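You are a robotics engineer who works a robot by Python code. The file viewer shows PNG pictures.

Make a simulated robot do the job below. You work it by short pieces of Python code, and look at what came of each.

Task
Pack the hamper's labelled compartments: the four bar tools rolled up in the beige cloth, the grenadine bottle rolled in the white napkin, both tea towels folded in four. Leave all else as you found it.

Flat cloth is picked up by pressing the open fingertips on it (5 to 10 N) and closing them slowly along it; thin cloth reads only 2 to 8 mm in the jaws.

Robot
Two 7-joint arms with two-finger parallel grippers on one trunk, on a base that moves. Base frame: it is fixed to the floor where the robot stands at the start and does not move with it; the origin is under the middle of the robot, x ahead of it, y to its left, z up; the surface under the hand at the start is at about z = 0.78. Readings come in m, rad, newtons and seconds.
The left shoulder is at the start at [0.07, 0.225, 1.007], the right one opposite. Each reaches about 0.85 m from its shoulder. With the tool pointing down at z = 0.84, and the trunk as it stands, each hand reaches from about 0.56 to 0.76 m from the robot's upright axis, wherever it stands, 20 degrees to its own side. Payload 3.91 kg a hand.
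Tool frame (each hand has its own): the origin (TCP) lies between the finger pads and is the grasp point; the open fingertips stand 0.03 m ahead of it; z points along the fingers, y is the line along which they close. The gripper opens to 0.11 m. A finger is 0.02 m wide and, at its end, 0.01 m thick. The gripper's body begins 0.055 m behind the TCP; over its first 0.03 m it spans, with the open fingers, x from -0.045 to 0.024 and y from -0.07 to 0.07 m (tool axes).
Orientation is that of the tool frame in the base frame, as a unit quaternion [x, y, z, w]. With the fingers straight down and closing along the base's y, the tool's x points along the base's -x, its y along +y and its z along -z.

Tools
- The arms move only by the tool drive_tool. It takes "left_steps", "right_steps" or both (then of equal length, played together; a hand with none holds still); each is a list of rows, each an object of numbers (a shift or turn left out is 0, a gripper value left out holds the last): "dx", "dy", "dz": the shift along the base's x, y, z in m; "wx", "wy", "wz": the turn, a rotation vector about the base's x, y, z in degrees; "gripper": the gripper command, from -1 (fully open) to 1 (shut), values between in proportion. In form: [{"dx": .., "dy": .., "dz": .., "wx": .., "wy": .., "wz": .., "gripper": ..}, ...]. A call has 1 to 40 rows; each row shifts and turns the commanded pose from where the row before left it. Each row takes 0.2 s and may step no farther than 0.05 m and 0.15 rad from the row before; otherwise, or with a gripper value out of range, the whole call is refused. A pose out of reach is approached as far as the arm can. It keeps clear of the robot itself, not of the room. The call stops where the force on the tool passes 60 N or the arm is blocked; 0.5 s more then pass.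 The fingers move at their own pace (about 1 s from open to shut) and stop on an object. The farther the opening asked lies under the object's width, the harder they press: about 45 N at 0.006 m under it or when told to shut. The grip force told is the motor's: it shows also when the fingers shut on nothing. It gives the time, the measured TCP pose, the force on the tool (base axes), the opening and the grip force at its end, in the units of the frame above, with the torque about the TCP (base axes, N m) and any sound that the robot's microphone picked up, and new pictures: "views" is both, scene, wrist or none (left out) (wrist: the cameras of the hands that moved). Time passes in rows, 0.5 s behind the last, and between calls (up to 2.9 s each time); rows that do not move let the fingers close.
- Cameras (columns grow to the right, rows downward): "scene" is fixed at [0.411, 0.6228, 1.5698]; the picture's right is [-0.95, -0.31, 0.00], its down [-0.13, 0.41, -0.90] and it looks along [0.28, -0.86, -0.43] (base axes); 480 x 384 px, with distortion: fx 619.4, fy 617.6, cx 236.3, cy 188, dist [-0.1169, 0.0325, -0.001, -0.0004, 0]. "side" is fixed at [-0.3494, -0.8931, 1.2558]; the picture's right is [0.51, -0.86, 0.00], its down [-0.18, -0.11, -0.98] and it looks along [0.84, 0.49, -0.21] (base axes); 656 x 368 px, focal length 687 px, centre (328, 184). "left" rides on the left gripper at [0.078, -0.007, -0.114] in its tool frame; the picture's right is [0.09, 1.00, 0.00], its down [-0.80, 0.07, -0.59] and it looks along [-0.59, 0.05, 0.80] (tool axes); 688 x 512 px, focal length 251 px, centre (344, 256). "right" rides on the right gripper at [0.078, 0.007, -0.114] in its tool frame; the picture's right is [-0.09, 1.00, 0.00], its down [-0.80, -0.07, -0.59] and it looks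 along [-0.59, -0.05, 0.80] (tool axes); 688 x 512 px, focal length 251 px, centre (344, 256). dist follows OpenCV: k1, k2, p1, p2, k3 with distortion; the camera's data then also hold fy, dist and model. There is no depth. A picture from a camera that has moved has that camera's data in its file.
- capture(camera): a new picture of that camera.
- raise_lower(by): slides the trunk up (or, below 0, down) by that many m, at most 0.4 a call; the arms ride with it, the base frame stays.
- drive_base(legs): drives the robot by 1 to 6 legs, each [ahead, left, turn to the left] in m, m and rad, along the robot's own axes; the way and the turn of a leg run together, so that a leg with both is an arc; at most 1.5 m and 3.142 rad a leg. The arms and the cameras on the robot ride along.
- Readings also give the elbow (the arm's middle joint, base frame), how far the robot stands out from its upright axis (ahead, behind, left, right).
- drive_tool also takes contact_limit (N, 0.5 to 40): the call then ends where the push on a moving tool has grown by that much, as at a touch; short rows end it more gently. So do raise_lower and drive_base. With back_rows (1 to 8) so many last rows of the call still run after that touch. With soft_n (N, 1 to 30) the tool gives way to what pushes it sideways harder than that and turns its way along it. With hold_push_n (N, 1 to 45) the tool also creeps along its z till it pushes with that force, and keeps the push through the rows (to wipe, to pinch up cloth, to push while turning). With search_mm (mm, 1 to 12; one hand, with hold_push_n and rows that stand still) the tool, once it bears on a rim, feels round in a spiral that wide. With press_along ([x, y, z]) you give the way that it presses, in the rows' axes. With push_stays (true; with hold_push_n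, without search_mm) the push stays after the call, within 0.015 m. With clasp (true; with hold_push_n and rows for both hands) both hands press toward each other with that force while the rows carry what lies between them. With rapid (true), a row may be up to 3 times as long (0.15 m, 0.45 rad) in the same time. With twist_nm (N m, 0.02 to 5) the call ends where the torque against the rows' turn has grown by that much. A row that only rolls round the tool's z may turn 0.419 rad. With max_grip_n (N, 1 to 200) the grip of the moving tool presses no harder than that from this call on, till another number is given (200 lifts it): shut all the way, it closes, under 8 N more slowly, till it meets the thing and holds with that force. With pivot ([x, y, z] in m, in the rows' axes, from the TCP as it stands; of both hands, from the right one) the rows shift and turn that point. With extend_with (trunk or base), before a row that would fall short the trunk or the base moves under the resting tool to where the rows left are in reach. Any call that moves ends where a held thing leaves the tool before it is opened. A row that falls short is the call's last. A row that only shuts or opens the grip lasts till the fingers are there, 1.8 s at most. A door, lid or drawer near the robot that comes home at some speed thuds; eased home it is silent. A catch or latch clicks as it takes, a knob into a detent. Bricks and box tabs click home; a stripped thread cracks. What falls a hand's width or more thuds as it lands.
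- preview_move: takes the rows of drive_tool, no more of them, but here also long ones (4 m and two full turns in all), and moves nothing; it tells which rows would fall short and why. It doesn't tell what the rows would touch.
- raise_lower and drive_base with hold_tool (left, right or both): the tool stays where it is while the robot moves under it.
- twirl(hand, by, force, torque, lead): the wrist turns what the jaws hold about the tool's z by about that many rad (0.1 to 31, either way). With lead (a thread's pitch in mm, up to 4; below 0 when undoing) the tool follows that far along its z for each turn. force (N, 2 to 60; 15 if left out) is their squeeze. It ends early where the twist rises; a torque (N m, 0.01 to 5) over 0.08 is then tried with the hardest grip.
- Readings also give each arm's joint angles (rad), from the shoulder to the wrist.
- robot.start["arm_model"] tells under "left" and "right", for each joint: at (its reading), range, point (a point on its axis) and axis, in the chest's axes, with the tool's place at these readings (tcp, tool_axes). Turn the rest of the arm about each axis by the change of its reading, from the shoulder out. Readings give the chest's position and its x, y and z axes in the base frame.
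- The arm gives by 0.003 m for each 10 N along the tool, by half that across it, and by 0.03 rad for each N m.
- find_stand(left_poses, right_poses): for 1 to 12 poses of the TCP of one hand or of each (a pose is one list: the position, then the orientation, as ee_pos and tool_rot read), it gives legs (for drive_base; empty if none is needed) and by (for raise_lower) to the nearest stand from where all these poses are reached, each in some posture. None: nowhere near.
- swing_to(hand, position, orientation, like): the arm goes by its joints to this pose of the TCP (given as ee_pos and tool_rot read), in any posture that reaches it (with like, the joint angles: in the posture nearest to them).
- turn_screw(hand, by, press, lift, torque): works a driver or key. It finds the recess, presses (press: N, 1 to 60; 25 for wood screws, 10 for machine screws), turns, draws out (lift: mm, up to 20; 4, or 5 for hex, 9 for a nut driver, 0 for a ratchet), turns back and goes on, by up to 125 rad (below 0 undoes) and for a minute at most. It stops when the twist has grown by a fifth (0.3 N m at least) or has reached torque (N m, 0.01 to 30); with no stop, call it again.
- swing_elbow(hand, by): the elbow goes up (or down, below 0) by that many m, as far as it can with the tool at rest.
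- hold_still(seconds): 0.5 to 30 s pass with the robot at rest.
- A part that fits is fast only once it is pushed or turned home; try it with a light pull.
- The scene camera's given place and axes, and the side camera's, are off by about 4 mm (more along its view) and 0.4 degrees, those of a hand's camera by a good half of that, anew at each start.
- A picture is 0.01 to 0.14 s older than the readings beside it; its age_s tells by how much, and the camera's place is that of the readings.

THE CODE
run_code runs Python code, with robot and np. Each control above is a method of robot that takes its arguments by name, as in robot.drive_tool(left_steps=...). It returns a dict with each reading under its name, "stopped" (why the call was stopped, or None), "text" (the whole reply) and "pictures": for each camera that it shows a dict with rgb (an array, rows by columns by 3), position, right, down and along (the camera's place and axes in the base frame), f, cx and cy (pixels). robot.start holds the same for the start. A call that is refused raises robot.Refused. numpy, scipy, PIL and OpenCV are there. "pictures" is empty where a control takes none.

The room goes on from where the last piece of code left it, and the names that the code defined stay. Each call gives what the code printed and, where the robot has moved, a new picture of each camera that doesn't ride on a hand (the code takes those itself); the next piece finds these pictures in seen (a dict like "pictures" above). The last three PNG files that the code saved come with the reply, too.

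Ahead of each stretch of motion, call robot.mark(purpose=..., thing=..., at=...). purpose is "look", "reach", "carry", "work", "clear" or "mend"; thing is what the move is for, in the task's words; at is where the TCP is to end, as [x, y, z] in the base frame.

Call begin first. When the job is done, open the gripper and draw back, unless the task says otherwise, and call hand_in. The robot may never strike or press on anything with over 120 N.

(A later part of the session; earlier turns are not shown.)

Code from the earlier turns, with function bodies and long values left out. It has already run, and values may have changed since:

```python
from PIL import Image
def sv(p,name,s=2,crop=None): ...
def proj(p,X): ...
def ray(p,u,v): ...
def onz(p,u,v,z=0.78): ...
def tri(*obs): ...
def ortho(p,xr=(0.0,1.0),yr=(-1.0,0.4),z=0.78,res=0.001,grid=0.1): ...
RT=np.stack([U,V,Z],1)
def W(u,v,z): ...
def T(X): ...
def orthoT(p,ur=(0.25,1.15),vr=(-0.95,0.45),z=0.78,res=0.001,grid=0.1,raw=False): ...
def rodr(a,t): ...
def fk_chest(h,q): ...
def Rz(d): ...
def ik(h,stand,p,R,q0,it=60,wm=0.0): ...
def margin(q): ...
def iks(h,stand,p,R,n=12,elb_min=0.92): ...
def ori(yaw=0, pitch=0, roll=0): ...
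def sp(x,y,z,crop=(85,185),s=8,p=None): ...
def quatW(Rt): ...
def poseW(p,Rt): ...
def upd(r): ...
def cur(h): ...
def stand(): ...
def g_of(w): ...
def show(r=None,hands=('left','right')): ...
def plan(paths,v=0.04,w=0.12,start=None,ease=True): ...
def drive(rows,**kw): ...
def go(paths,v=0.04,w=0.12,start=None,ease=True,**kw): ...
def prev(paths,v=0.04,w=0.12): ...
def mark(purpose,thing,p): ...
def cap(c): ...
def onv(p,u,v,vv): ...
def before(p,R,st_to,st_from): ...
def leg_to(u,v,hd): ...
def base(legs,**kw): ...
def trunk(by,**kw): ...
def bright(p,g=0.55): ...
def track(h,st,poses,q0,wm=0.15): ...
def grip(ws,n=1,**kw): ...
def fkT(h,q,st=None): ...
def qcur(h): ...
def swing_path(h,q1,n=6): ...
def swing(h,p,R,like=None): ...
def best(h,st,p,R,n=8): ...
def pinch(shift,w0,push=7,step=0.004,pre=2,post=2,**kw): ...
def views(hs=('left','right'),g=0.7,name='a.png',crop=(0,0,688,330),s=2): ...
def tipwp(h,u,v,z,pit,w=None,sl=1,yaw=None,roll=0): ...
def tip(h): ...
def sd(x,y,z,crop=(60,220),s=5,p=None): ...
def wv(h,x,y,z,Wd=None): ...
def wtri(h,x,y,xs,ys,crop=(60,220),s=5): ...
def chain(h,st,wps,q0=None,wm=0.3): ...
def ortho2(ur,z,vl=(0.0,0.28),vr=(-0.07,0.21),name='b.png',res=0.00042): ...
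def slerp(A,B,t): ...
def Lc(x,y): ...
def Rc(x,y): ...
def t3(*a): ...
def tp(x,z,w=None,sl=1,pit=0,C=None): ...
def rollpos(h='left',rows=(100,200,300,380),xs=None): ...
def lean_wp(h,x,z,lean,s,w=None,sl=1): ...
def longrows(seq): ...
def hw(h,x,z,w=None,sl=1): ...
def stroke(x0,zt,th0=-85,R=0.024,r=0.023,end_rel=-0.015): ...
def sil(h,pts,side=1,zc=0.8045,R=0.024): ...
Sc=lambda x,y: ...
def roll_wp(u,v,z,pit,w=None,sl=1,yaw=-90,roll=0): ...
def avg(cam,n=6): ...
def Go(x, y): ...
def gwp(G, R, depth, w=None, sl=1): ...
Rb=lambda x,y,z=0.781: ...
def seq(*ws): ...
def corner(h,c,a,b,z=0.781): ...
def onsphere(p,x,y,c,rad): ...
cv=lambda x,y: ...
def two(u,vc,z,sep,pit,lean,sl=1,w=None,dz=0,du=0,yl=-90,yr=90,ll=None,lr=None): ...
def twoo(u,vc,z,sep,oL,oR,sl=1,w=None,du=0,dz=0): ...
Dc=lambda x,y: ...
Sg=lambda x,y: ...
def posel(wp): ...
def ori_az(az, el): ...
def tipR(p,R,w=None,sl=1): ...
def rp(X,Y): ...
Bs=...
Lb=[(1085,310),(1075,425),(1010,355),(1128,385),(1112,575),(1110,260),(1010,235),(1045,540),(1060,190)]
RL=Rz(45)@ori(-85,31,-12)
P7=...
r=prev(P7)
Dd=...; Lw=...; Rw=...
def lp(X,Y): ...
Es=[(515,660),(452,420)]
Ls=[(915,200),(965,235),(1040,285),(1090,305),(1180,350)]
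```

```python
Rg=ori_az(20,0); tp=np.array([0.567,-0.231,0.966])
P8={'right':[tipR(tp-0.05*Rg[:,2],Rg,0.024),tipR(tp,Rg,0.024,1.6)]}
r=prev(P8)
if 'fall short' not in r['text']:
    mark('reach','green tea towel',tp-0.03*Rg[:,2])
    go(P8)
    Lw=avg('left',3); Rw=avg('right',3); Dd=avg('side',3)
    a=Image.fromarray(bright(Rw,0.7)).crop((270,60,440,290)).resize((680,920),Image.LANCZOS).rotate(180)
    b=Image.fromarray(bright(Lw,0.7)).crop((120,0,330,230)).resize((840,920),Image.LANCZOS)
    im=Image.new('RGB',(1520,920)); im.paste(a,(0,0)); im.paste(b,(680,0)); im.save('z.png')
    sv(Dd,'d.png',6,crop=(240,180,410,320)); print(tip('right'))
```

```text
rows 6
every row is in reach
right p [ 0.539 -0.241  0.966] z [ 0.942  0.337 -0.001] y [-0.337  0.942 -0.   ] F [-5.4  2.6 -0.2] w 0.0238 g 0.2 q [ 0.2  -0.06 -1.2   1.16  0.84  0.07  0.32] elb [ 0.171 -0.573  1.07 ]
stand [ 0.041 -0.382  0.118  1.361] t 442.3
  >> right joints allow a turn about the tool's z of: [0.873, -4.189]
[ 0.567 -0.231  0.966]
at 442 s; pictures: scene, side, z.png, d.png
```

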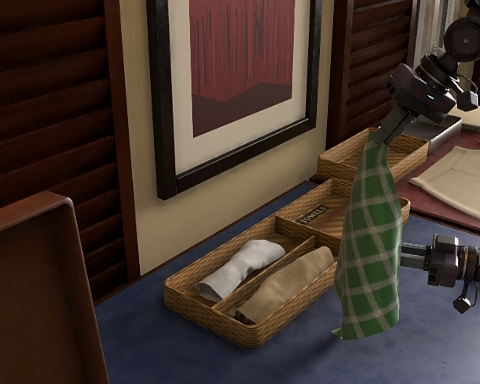

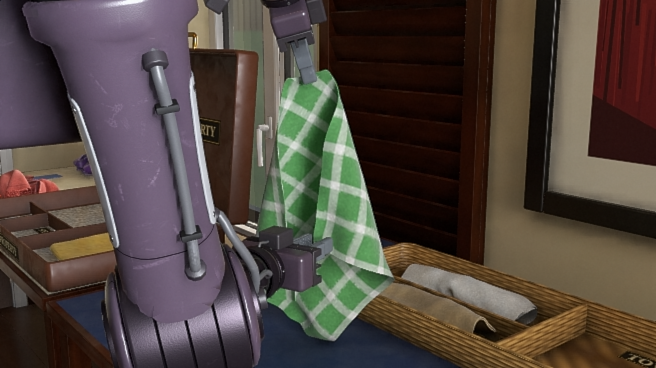

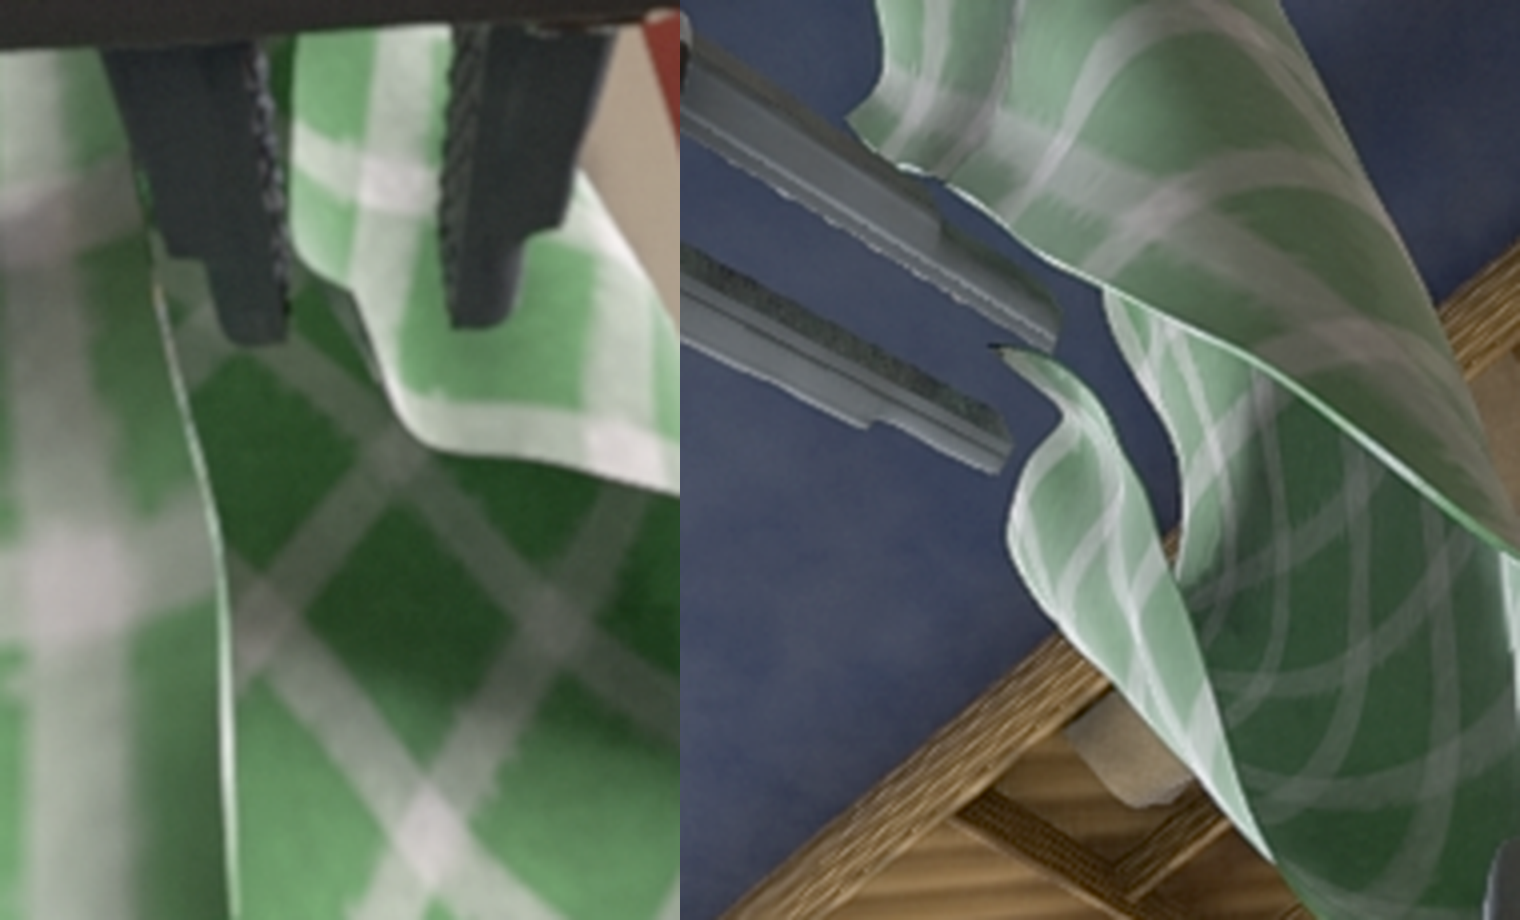

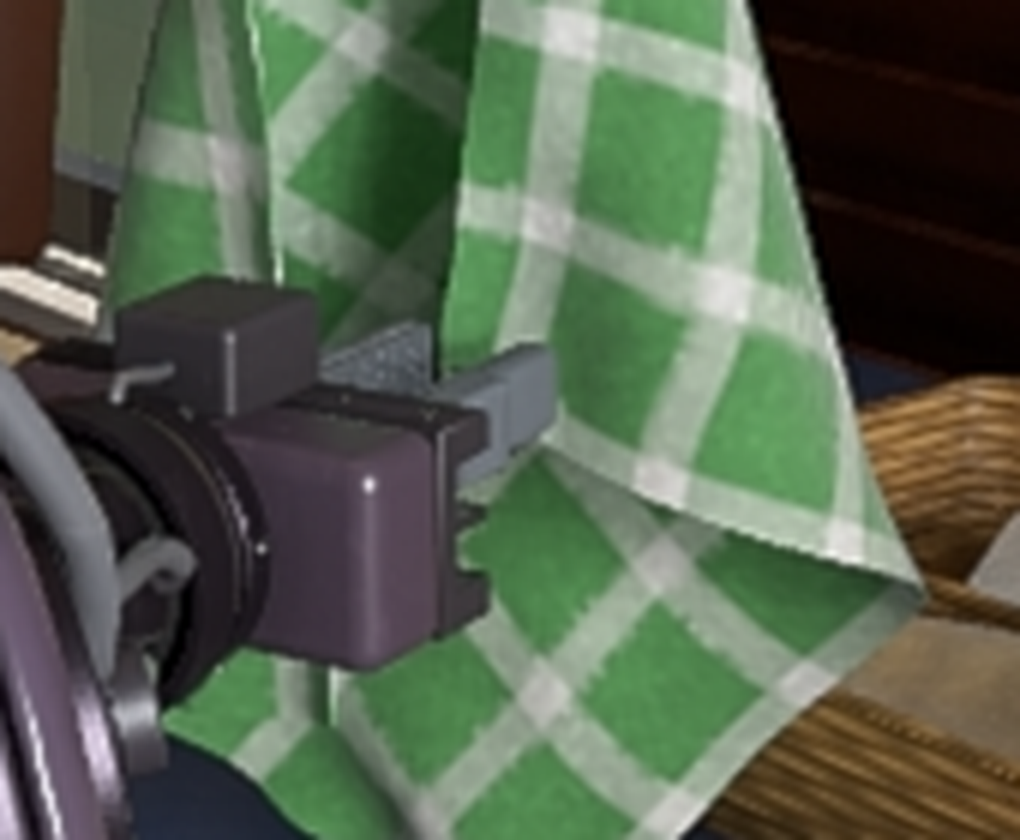

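```python
d=RT@(0.0075*Rg[:,2])
r=drive({'right':[{'dx':float(d[0]),'dy':float(d[1]),'dz':-0.001},{'gripper':1.0},{'dx':0.0}]}); show(r,('right','left'))
Lw=avg('left',3); Rw=avg('right',3)
a=Image.fromarray(bright(Rw,0.7)).crop((270,60,440,290)).resize((680,920),Image.LANCZOS).rotate(180)
b=Image.fromarray(bright(Lw,0.7)).crop((120,0,330,230)).resize((840,920),Image.LANCZOS)
im=Image.new('RGB',(1520,920)); im.paste(a,(0,0)); im.paste(b,(680,0)); im.save('z.png')
print(np.linalg.norm(tip('left')-tip('right')))
```

```text
right p [ 0.547 -0.239  0.965] z [0.941 0.339 0.006] y [-0.339  0.941  0.003] F [-6.5  2.4 -0.8] w 0.0018 g 44.5 q [ 0.23 -0.07 -1.22  1.12  0.84  0.07  0.35] elb [ 0.18  -0.57   1.072]
left p [ 0.571 -0.197  1.219] z [ 0.491  0.241 -0.837] y [0.462 0.742 0.485] F [-2.5  2.2 -1.6] w 0.0028 g 7.1 q [ 2.28  0.55 -2.12  1.96 -1.33 -0.08  2.25] elb [ 0.315 -0.016  1.525]
stand [ 0.041 -0.382  0.118  1.361] t 444.4
  >> right joints allow a turn about the tool's z of: [0.698, -4.363]
0.23257516771384792
at 445 s; pictures: scene, side, z.png
```

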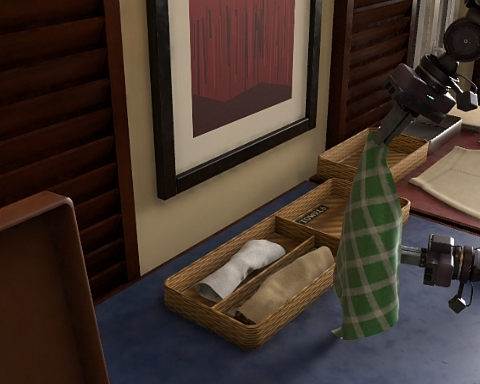

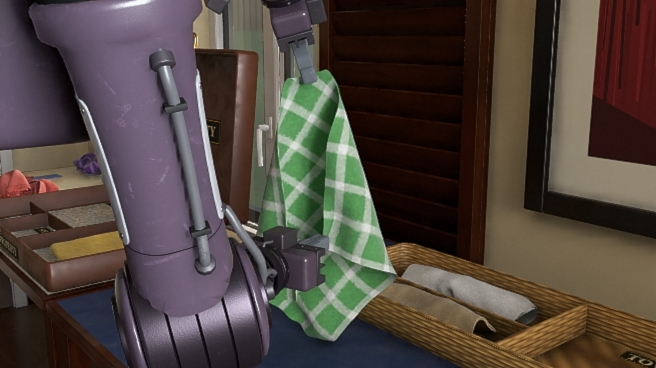

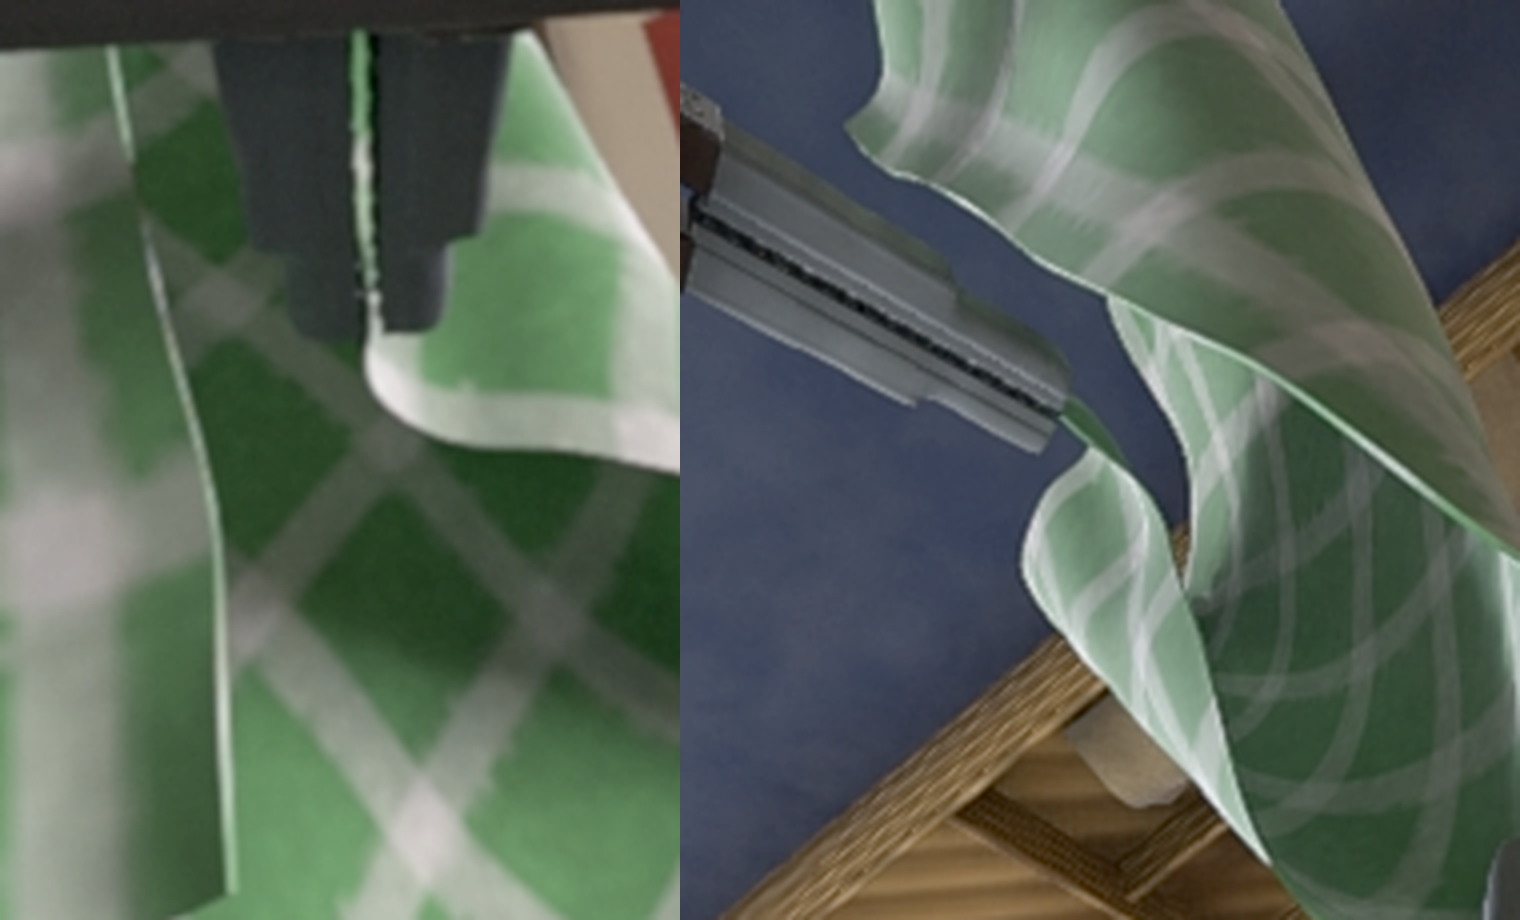

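```python
fin=two(0.535,-0.325,1.165,0.250,27,22)
Rr0=cur('right')[1]; Rl0=cur('left')[1]
def mid(f,GL,ang,rad,du):
    GRt=np.array(GL)+np.array([du,-rad*np.sin(np.radians(ang)),-rad*np.cos(np.radians(ang))])
    return {'left':gwp(GL,slerp(Rl0,fin['left'][1],f),0.010),'right':gwp(GRt,slerp(Rr0,fin['right'][1],f),0.008)}
P9=seq(mid(0.3,(0.57,-0.195,1.195),32,0.236,-0.025),mid(0.65,(0.55,-0.198,1.18),62,0.243,-0.012),fin)
r=prev(P9)
if 'fall short' not in r['text']:
    mark('work','green tea towel',(0.52,-0.325,1.18))
    go(P9)
    Wv=views(['left','right'],crop=(0,0,688,400),s=1.7)
    S=avg('scene',3); Dd=avg('side',3); sv(S,'s.png',3,crop=(280,60,480,384)); sv(Dd,'d.png',2)
```

```text
rows 14
every row is in reach
left p [ 0.526 -0.193  1.182] z [ 0.451 -0.331 -0.829] y [0.892 0.163 0.421] F [-0.1 -0.8 -0.8] w 0.0028 g 7.0 q [ 2.21  1.18 -2.14  2.19 -0.9  -0.01  1.1 ] elb [0.218 0.111 1.43 ]
right p [ 0.525 -0.458  1.184] z [ 0.456  0.334 -0.825] y [-0.89   0.17  -0.423] F [-2.6  1.1 -0.7] w 0.0018 g 44.8 q [ 1.24  0.75 -1.01  2.09 -1.46 -0.39  1.26] elb [ 0.326 -0.803  1.297]
stand [ 0.041 -0.383  0.118  1.361] t 448.6
  >> left joints allow a turn about the tool's z of: [4.189, -1.92] | right joints allow a turn about the tool's z of: [1.745, -4.363]
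at 450 s; pictures: scene, side, a.png, s.png, d.png
```

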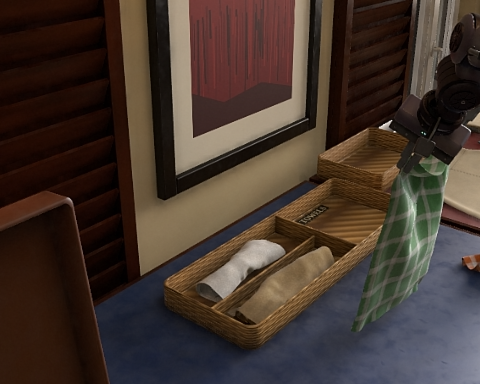

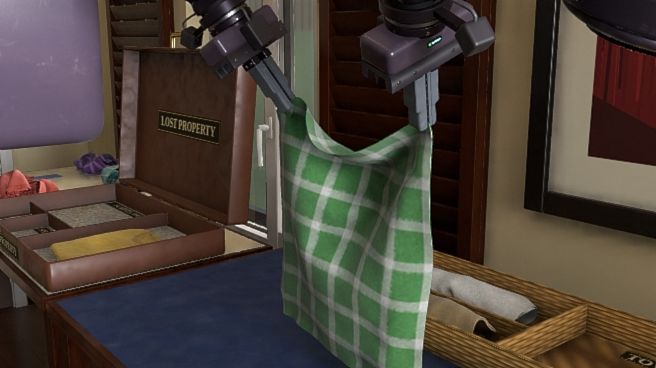

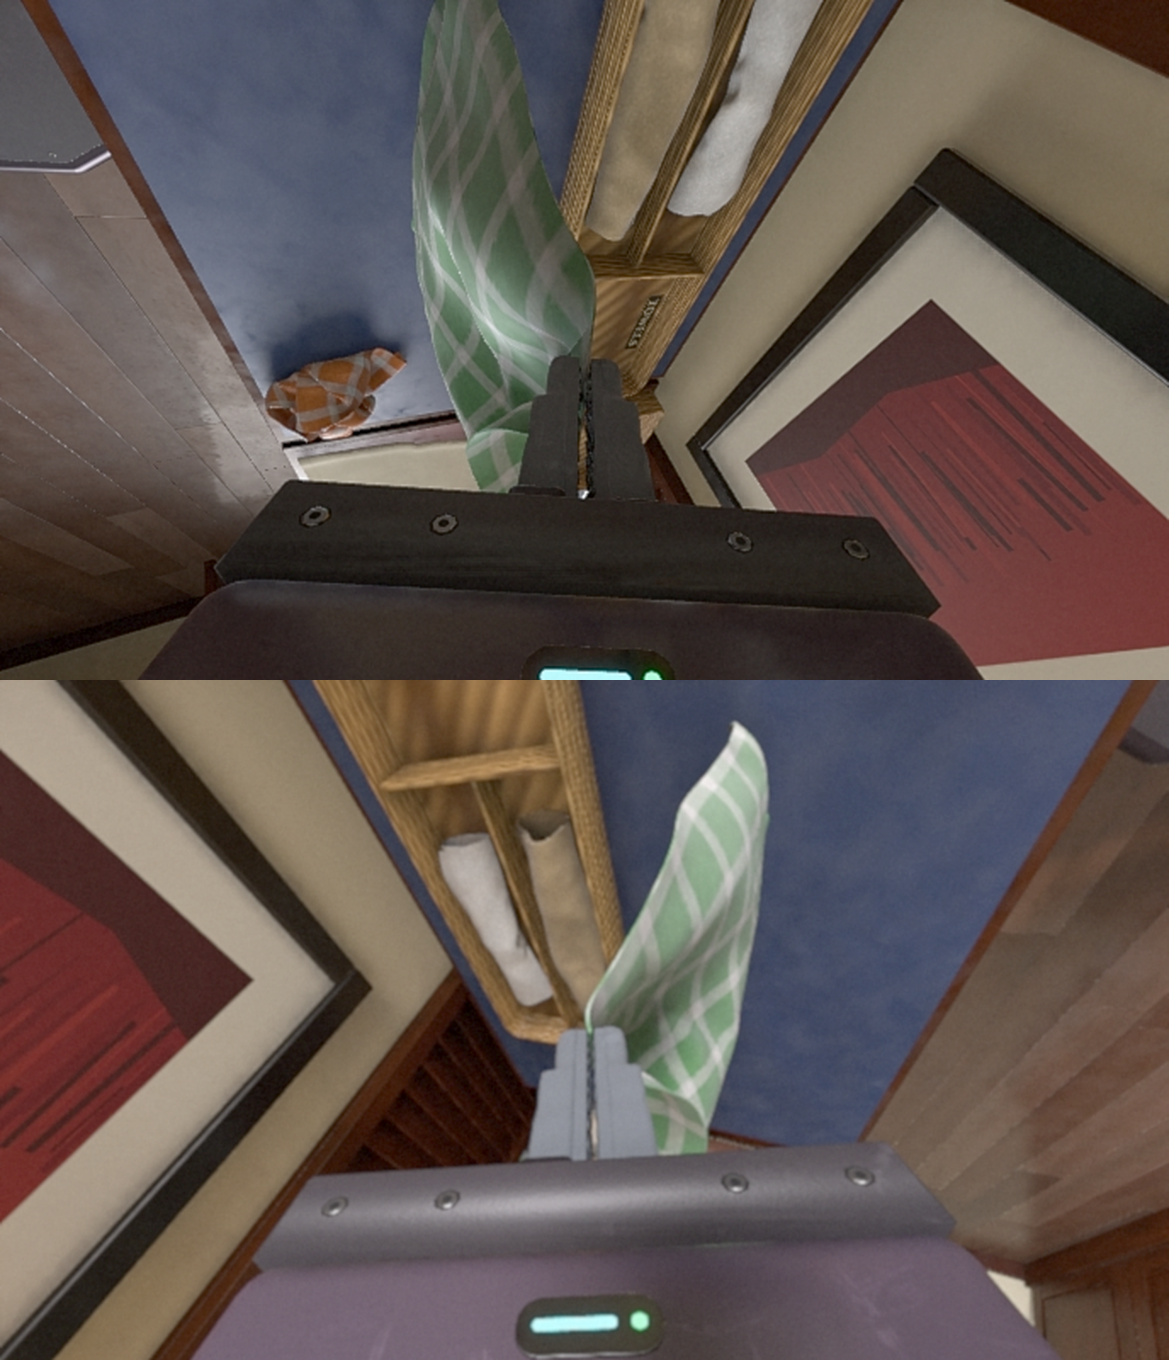

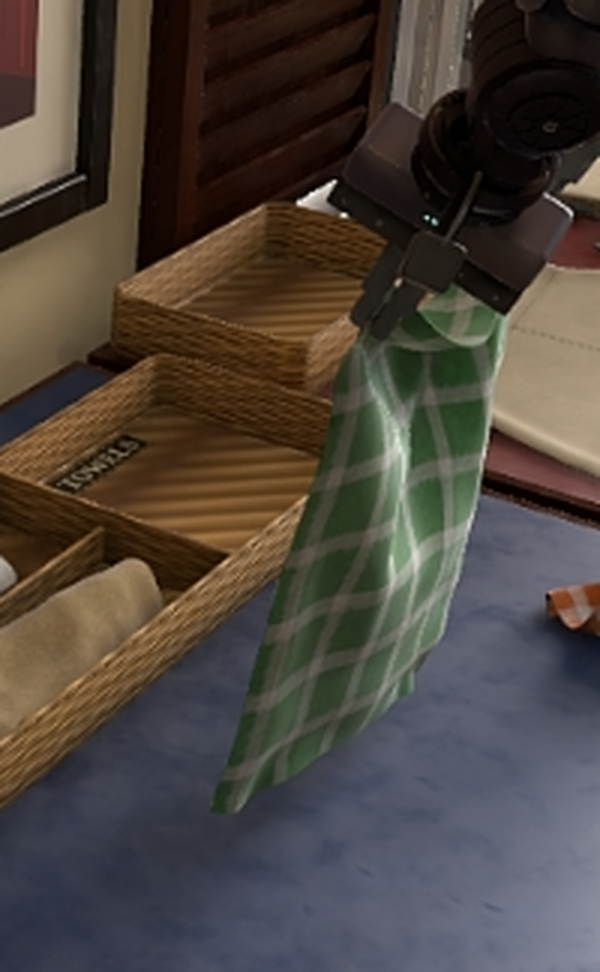

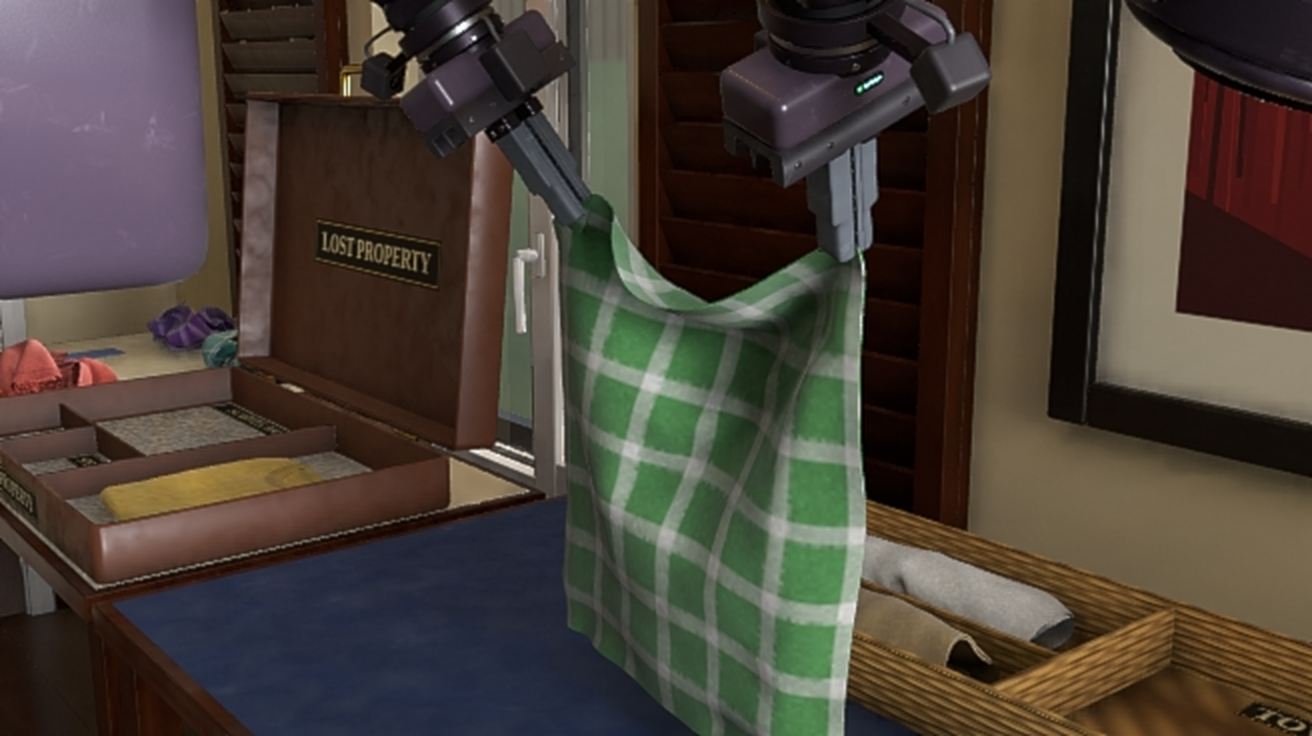

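```python
P10=seq(two(0.51,-0.325,1.155,0.272,30,22,sl=2))
r=prev(P10)
if 'fall short' not in r['text']:
    mark('work','green tea towel',(0.43,-0.325,1.175))
    go(P10)
    base([leg_to(-0.025,-0.383,0)])
    Wv=views(['left','right'],crop=(0,0,688,400),s=1.7)
    S=avg('scene',3); Dd=avg('side',3); sv(Dd,'d.png',2)
```

```text
rows 4
every row is in reach
left p [ 0.499 -0.183  1.172] z [ 0.501 -0.329 -0.8  ] y [0.865 0.183 0.466] F [-1.6 -2.  -1.3] w 0.0028 g 7.2 q [ 2.21  1.32 -2.16  2.31 -0.9  -0.12  1.06] elb [0.187 0.128 1.407]
right p [ 0.499 -0.467  1.172] z [ 0.492  0.326 -0.808] y [-0.871  0.182 -0.457] F [-2.6  0.4 -0.3] w 0.0018 g 44.8 q [ 1.31  0.87 -1.15  2.24 -1.35 -0.42  1.32] elb [ 0.308 -0.826  1.315]
stand [ 0.041 -0.383  0.118  1.361] t 451.7
  >> left joints allow a turn about the tool's z of: [4.014, -1.92] | right joints allow a turn about the tool's z of: [1.571, -4.363]
left p [ 0.438 -0.184  1.173] z [ 0.502 -0.331 -0.799] y [0.865 0.181 0.469] F [-1.1 -0.8 -0.7] w 0.0028 g 7.4 q [ 2.21  1.32 -2.16  2.31 -0.89 -0.12  1.06] elb [0.13  0.128 1.407]
right p [ 0.437 -0.467  1.174] z [ 0.497  0.323 -0.805] y [-0.868  0.184 -0.462] F [-2.   0.2 -0.2] w 0.0018 g 45.1 q [ 1.31  0.86 -1.15  2.24 -1.35 -0.42  1.33] elb [ 0.249 -0.825  1.316]
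stand [-0.022 -0.382 -0.34   1.362] t 453.2
[-0.1506, -0.3534, -0.355] [0.48, 0.26, 0.58, 0.51]
at 454 s; pictures: scene, side, a.png, d.png
```

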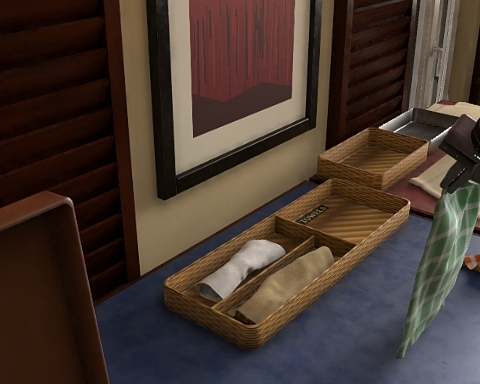

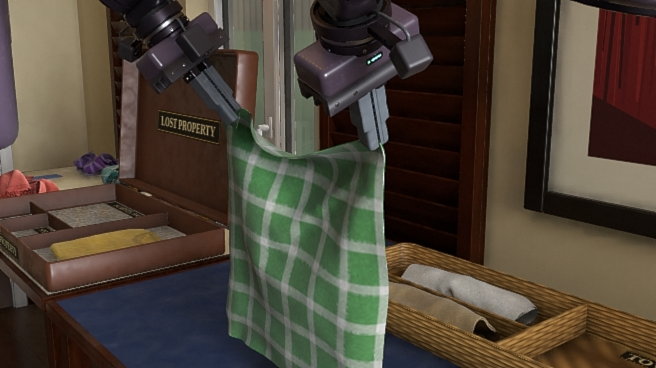

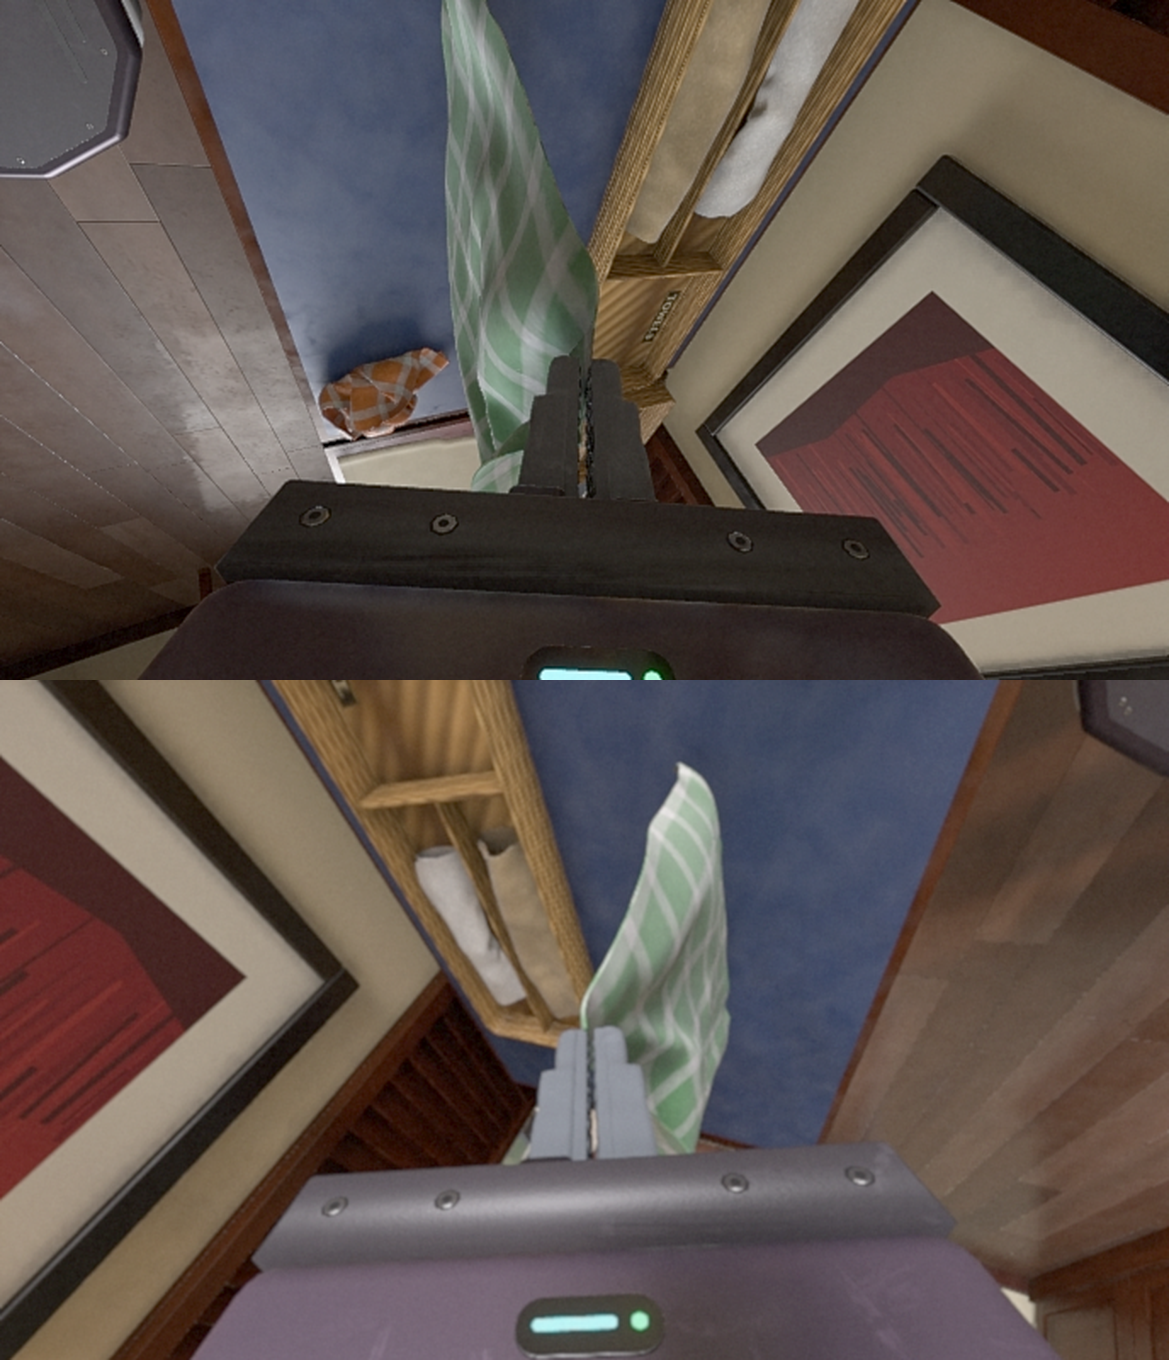

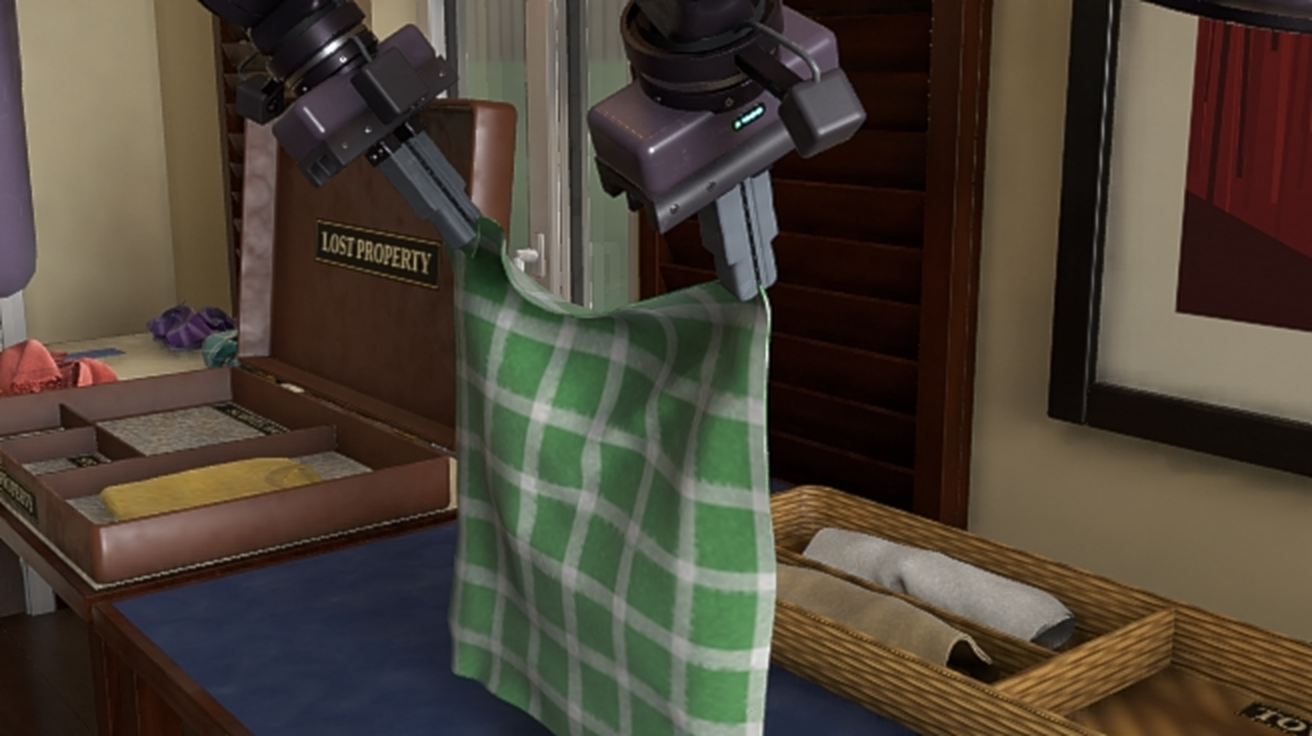

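```python
sv(S,'s.png',5,crop=(380,190,480,384))
Rw=avg('right',3); Lw=avg('left',3)
print('E',t3((S,400,357.5),(Dd,227.5,336)))
print('D ray', [T(onz(Rw,680/1.7,(764-680)/1.7,z)).round(3) for z in (0.79,0.81,0.83)])
print(tip('left'),tip('right'))
```

```text
E (array([ 0.471, -0.133,  0.82 ]), array([0.006, 0.006]))
D ray [array([ 0.547, -0.417,  0.79 ]), array([ 0.539, -0.424,  0.81 ]), array([ 0.532, -0.431,  0.83 ])]
[ 0.453 -0.194  1.149] [ 0.452 -0.457  1.15 ]
at 457 s; pictures: s.png
```

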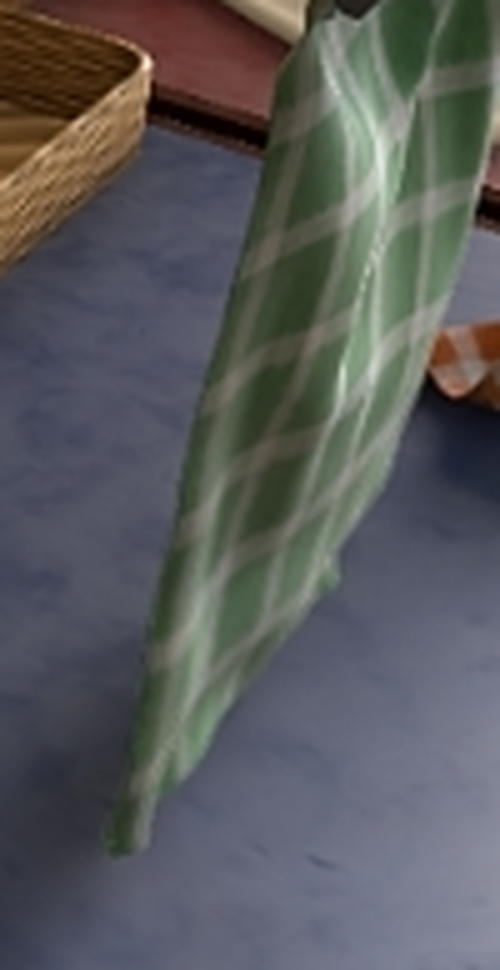

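```python
mark('work','green tea towel',(0.63,-0.325,0.975))
base([leg_to(-0.09,-0.383,0)])
vc=-0.325
P11=seq(two(0.39,vc,1.120,0.282,28,20,dz=-0.008,yl=-83,yr=80,sl=1.2),
        two(0.45,vc,1.10,0.284,24,18,dz=-0.008,yl=-83,yr=80),
        two(0.52,vc,1.052,0.284,22,16,dz=-0.008,yl=-85,yr=83),
        two(0.59,vc,0.995,0.284,24,14,dz=-0.008,yl=-88,yr=87),
        two(0.645,vc,0.955,0.284,30,12,dz=-0.008))
r=prev(P11)
```

```text
left p [ 0.366 -0.18   1.173] z [ 0.506 -0.326 -0.799] y [0.863 0.187 0.47 ] F [-1.3  0.8  0.6] w 0.0028 g 7.4 q [ 2.21  1.32 -2.16  2.31 -0.9  -0.12  1.06] elb [0.055 0.129 1.407]
right p [ 0.366 -0.464  1.174] z [ 0.495  0.326 -0.805] y [-0.869  0.179 -0.462] F [-1.7  1.2  0.2] w 0.0018 g 45.1 q [ 1.31  0.86 -1.15  2.24 -1.36 -0.42  1.33] elb [ 0.181 -0.824  1.316]
stand [-0.093 -0.382 -0.111  1.362] t 458.9
[-0.2198, -0.3272, -0.351] [0.48, 0.26, 0.58, 0.51]
rows 12
every row is in reach
at 459 s; pictures: scene, side
```

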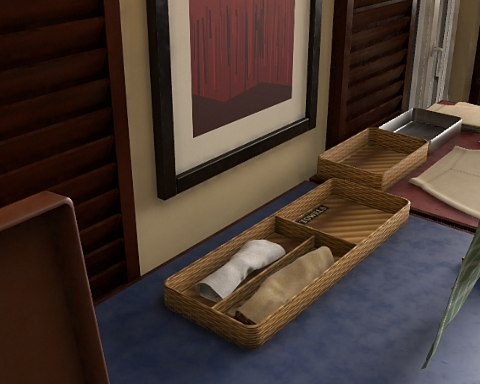

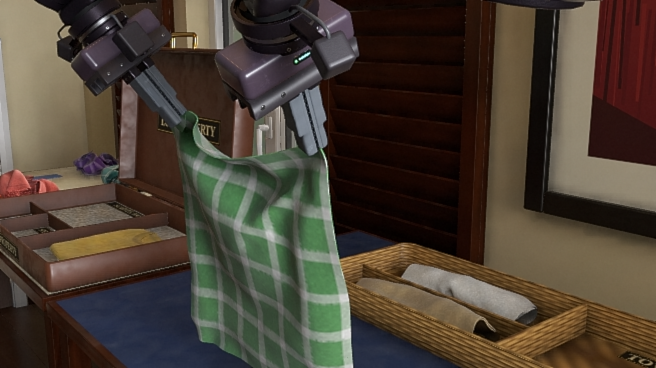

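```python
go(P11,v=0.032)
Wv=views(['left','right'],crop=(0,0,688,400),s=1.7)
S=avg('scene',3); sv(S,'s.png',4,crop=(300,200,480,384))
a=orthoT(Wv['left'],(0.36,0.72),(-0.56,-0.08),0.782,0.0007,0.05); b=orthoT(Wv['right'],(0.36,0.72),(-0.56,-0.08),0.782,0.0007,0.05)
im=Image.new('RGB',(a.width*2,a.height)); im.paste(a,(0,0)); im.paste(b,(a.width,0)); im.save('o.png')
```

```text
left p [ 0.639 -0.181  0.963] z [ 0.497 -0.182 -0.848] y [0.868 0.106 0.486] F [-2.1 -2.4 -0.4] w 0.0028 g 7.5 q [ 1.48  0.39 -2.19  0.88 -0.45  0.14  0.8 ] elb [ 0.259 -0.06   1.329]
right p [ 0.638 -0.471  0.98 ] z [ 0.5    0.179 -0.847] y [-0.866  0.106 -0.489] F [-2.2  2.1 -0.7] w 0.0018 g 45.2 q [ 1.28  0.25 -1.57  0.78 -0.75 -0.22  0.47] elb [ 0.261 -0.661  1.28 ]
stand [-0.085 -0.382 -0.225  1.364] t 465.1
  >> left joints allow a turn about the tool's z of: [4.014, -5.236] | right joints allow a turn about the tool's z of: [4.538, -4.189]
at 465 s; pictures: scene, side, a.png, s.png, o.png
```

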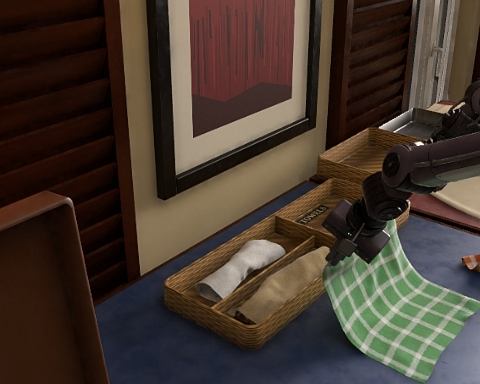

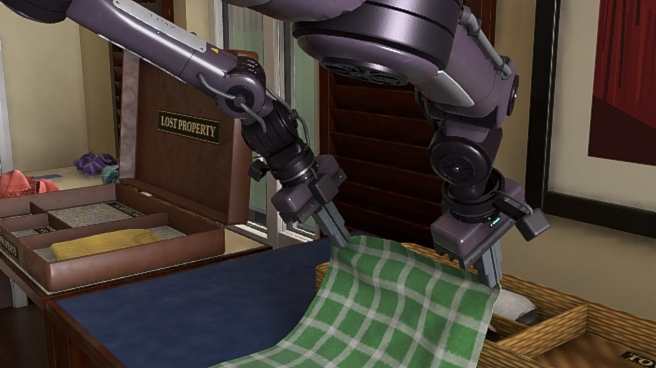

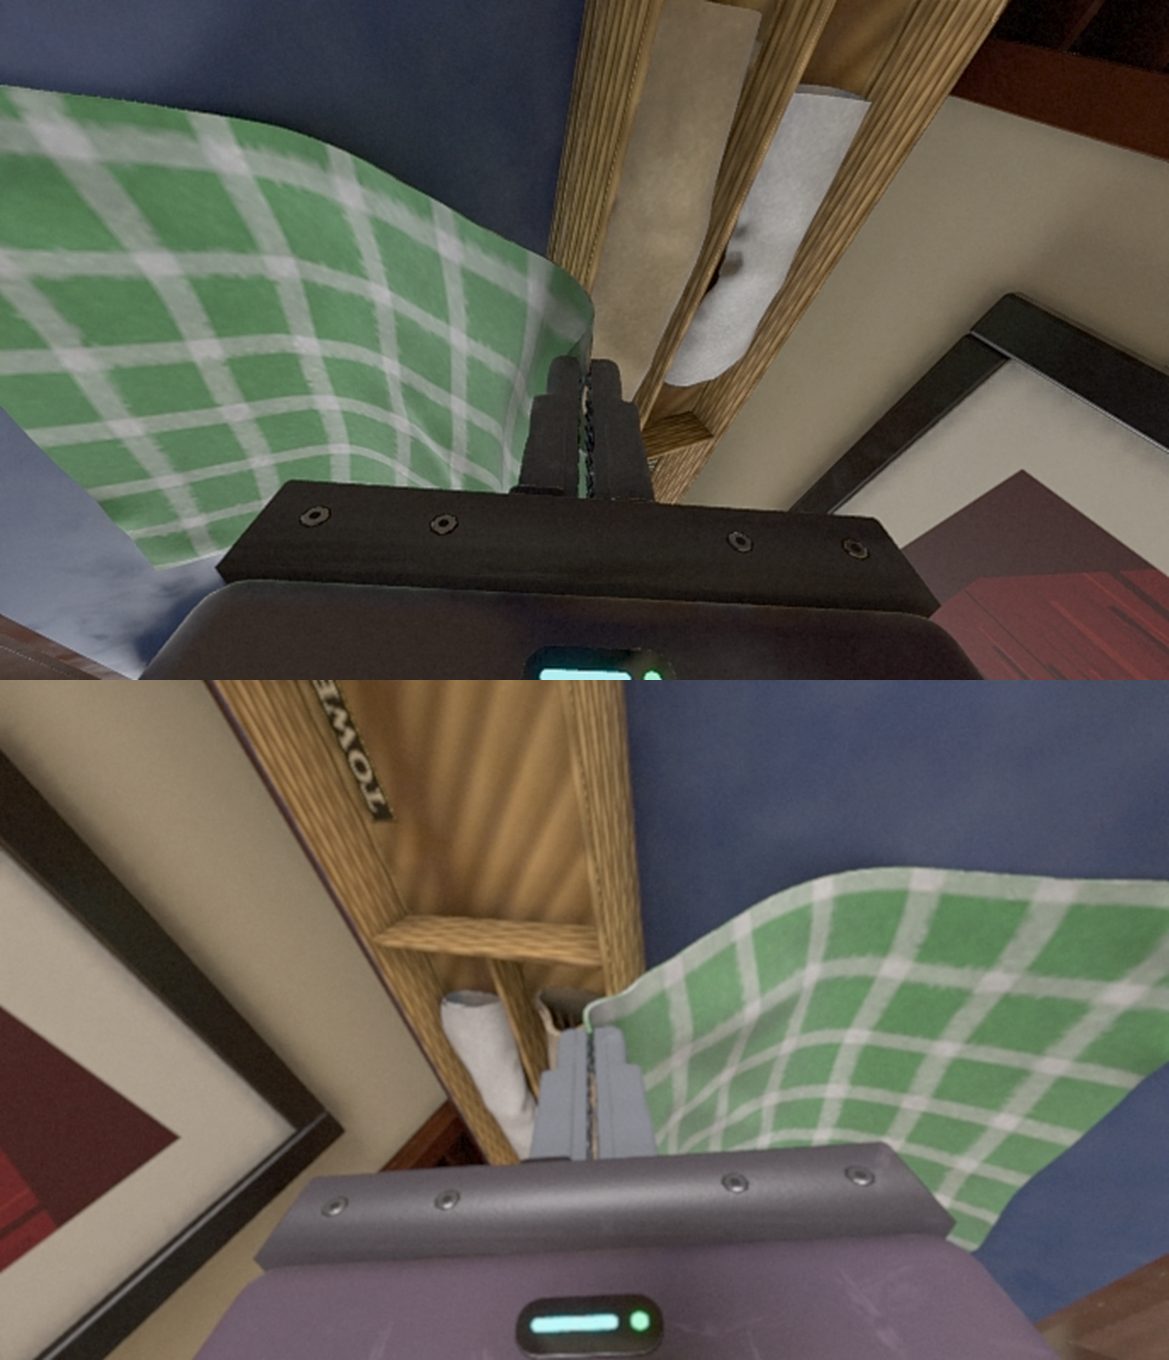

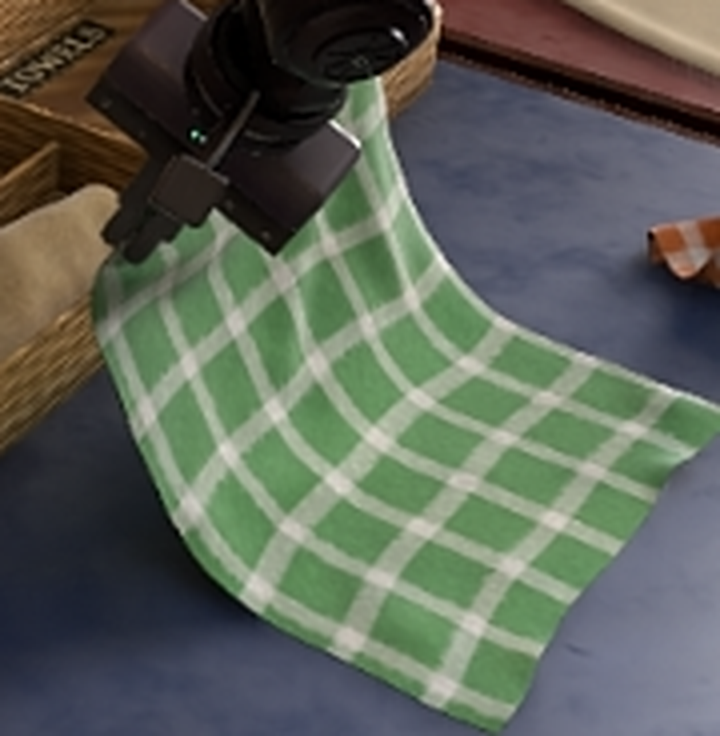

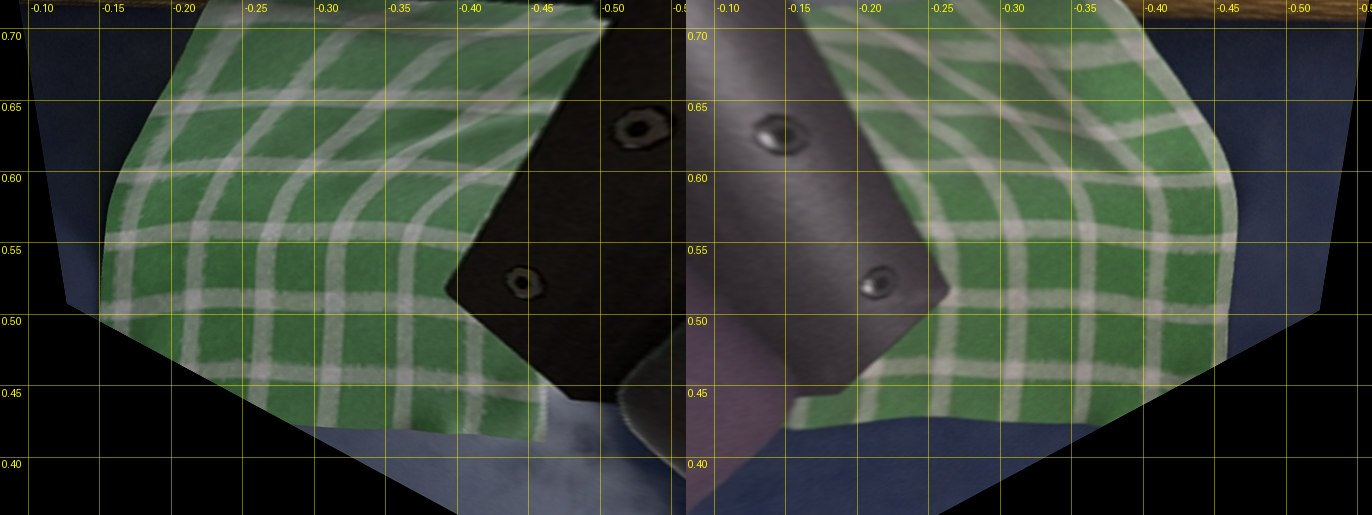

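```python
def tt(tl,ol,tr,orr,sl=1,w=None):
    return {'left':tipR(tl,ori(*ol),w,sl),'right':tipR(tr,ori(*orr),w,sl)}
P12=seq(tt((0.645,-0.181,0.915),(-90,30,-10),(0.645,-0.461,0.928),(90,30,10)),
        tt((0.58,-0.178,0.895),(-92,30,-10),(0.575,-0.457,0.905),(90,32,8)),
        tt((0.51,-0.174,0.853),(-100,28,-8),(0.498,-0.452,0.860),(90,36,6)),
        tt((0.462,-0.172,0.812),(-112,24,-8),(0.445,-0.450,0.814),(92,38,5)))
r=prev(P12)
if 'fall short' not in r['text']:
    mark('work','green tea towel',(0.44,-0.31,0.82))
    go(P12,v=0.032)
    Wv=views(['left','right'],crop=(0,0,688,400),s=1.7)
    S=avg('scene',3); sv(S,'s.png',4,crop=(300,200,480,384))
    print(tip('left'),tip('right'))
```

```text
rows 9
every row is in reach
left p [ 0.449 -0.167  0.839] z [ 0.404 -0.125 -0.906] y [ 0.847 -0.322  0.422] F [ 0.1 -1.9  0.4] w 0.0028 g 7.3 q [ 1.28  0.7  -2.15  1.42 -0.37 -0.29  0.3 ] elb [0.205 0.022 1.283]
right p [ 0.425 -0.452  0.838] z [ 0.613  0.073 -0.787] y [-0.79   0.02  -0.613] F [-2.8  1.4 -0.1] w 0.0018 g 45.5 q [ 1.02  0.48 -1.93  1.47 -0.22 -0.82  0.52] elb [ 0.208 -0.73   1.214]
stand [-0.087 -0.382 -0.225  1.362] t 468.1
  >> left joints allow a turn about the tool's z of: [3.491, -5.061] | right joints allow a turn about the tool's z of: [4.538, -4.189]
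[ 0.461 -0.171  0.812] [ 0.444 -0.45   0.814]
at 468 s; pictures: scene, side, a.png, s.png
```

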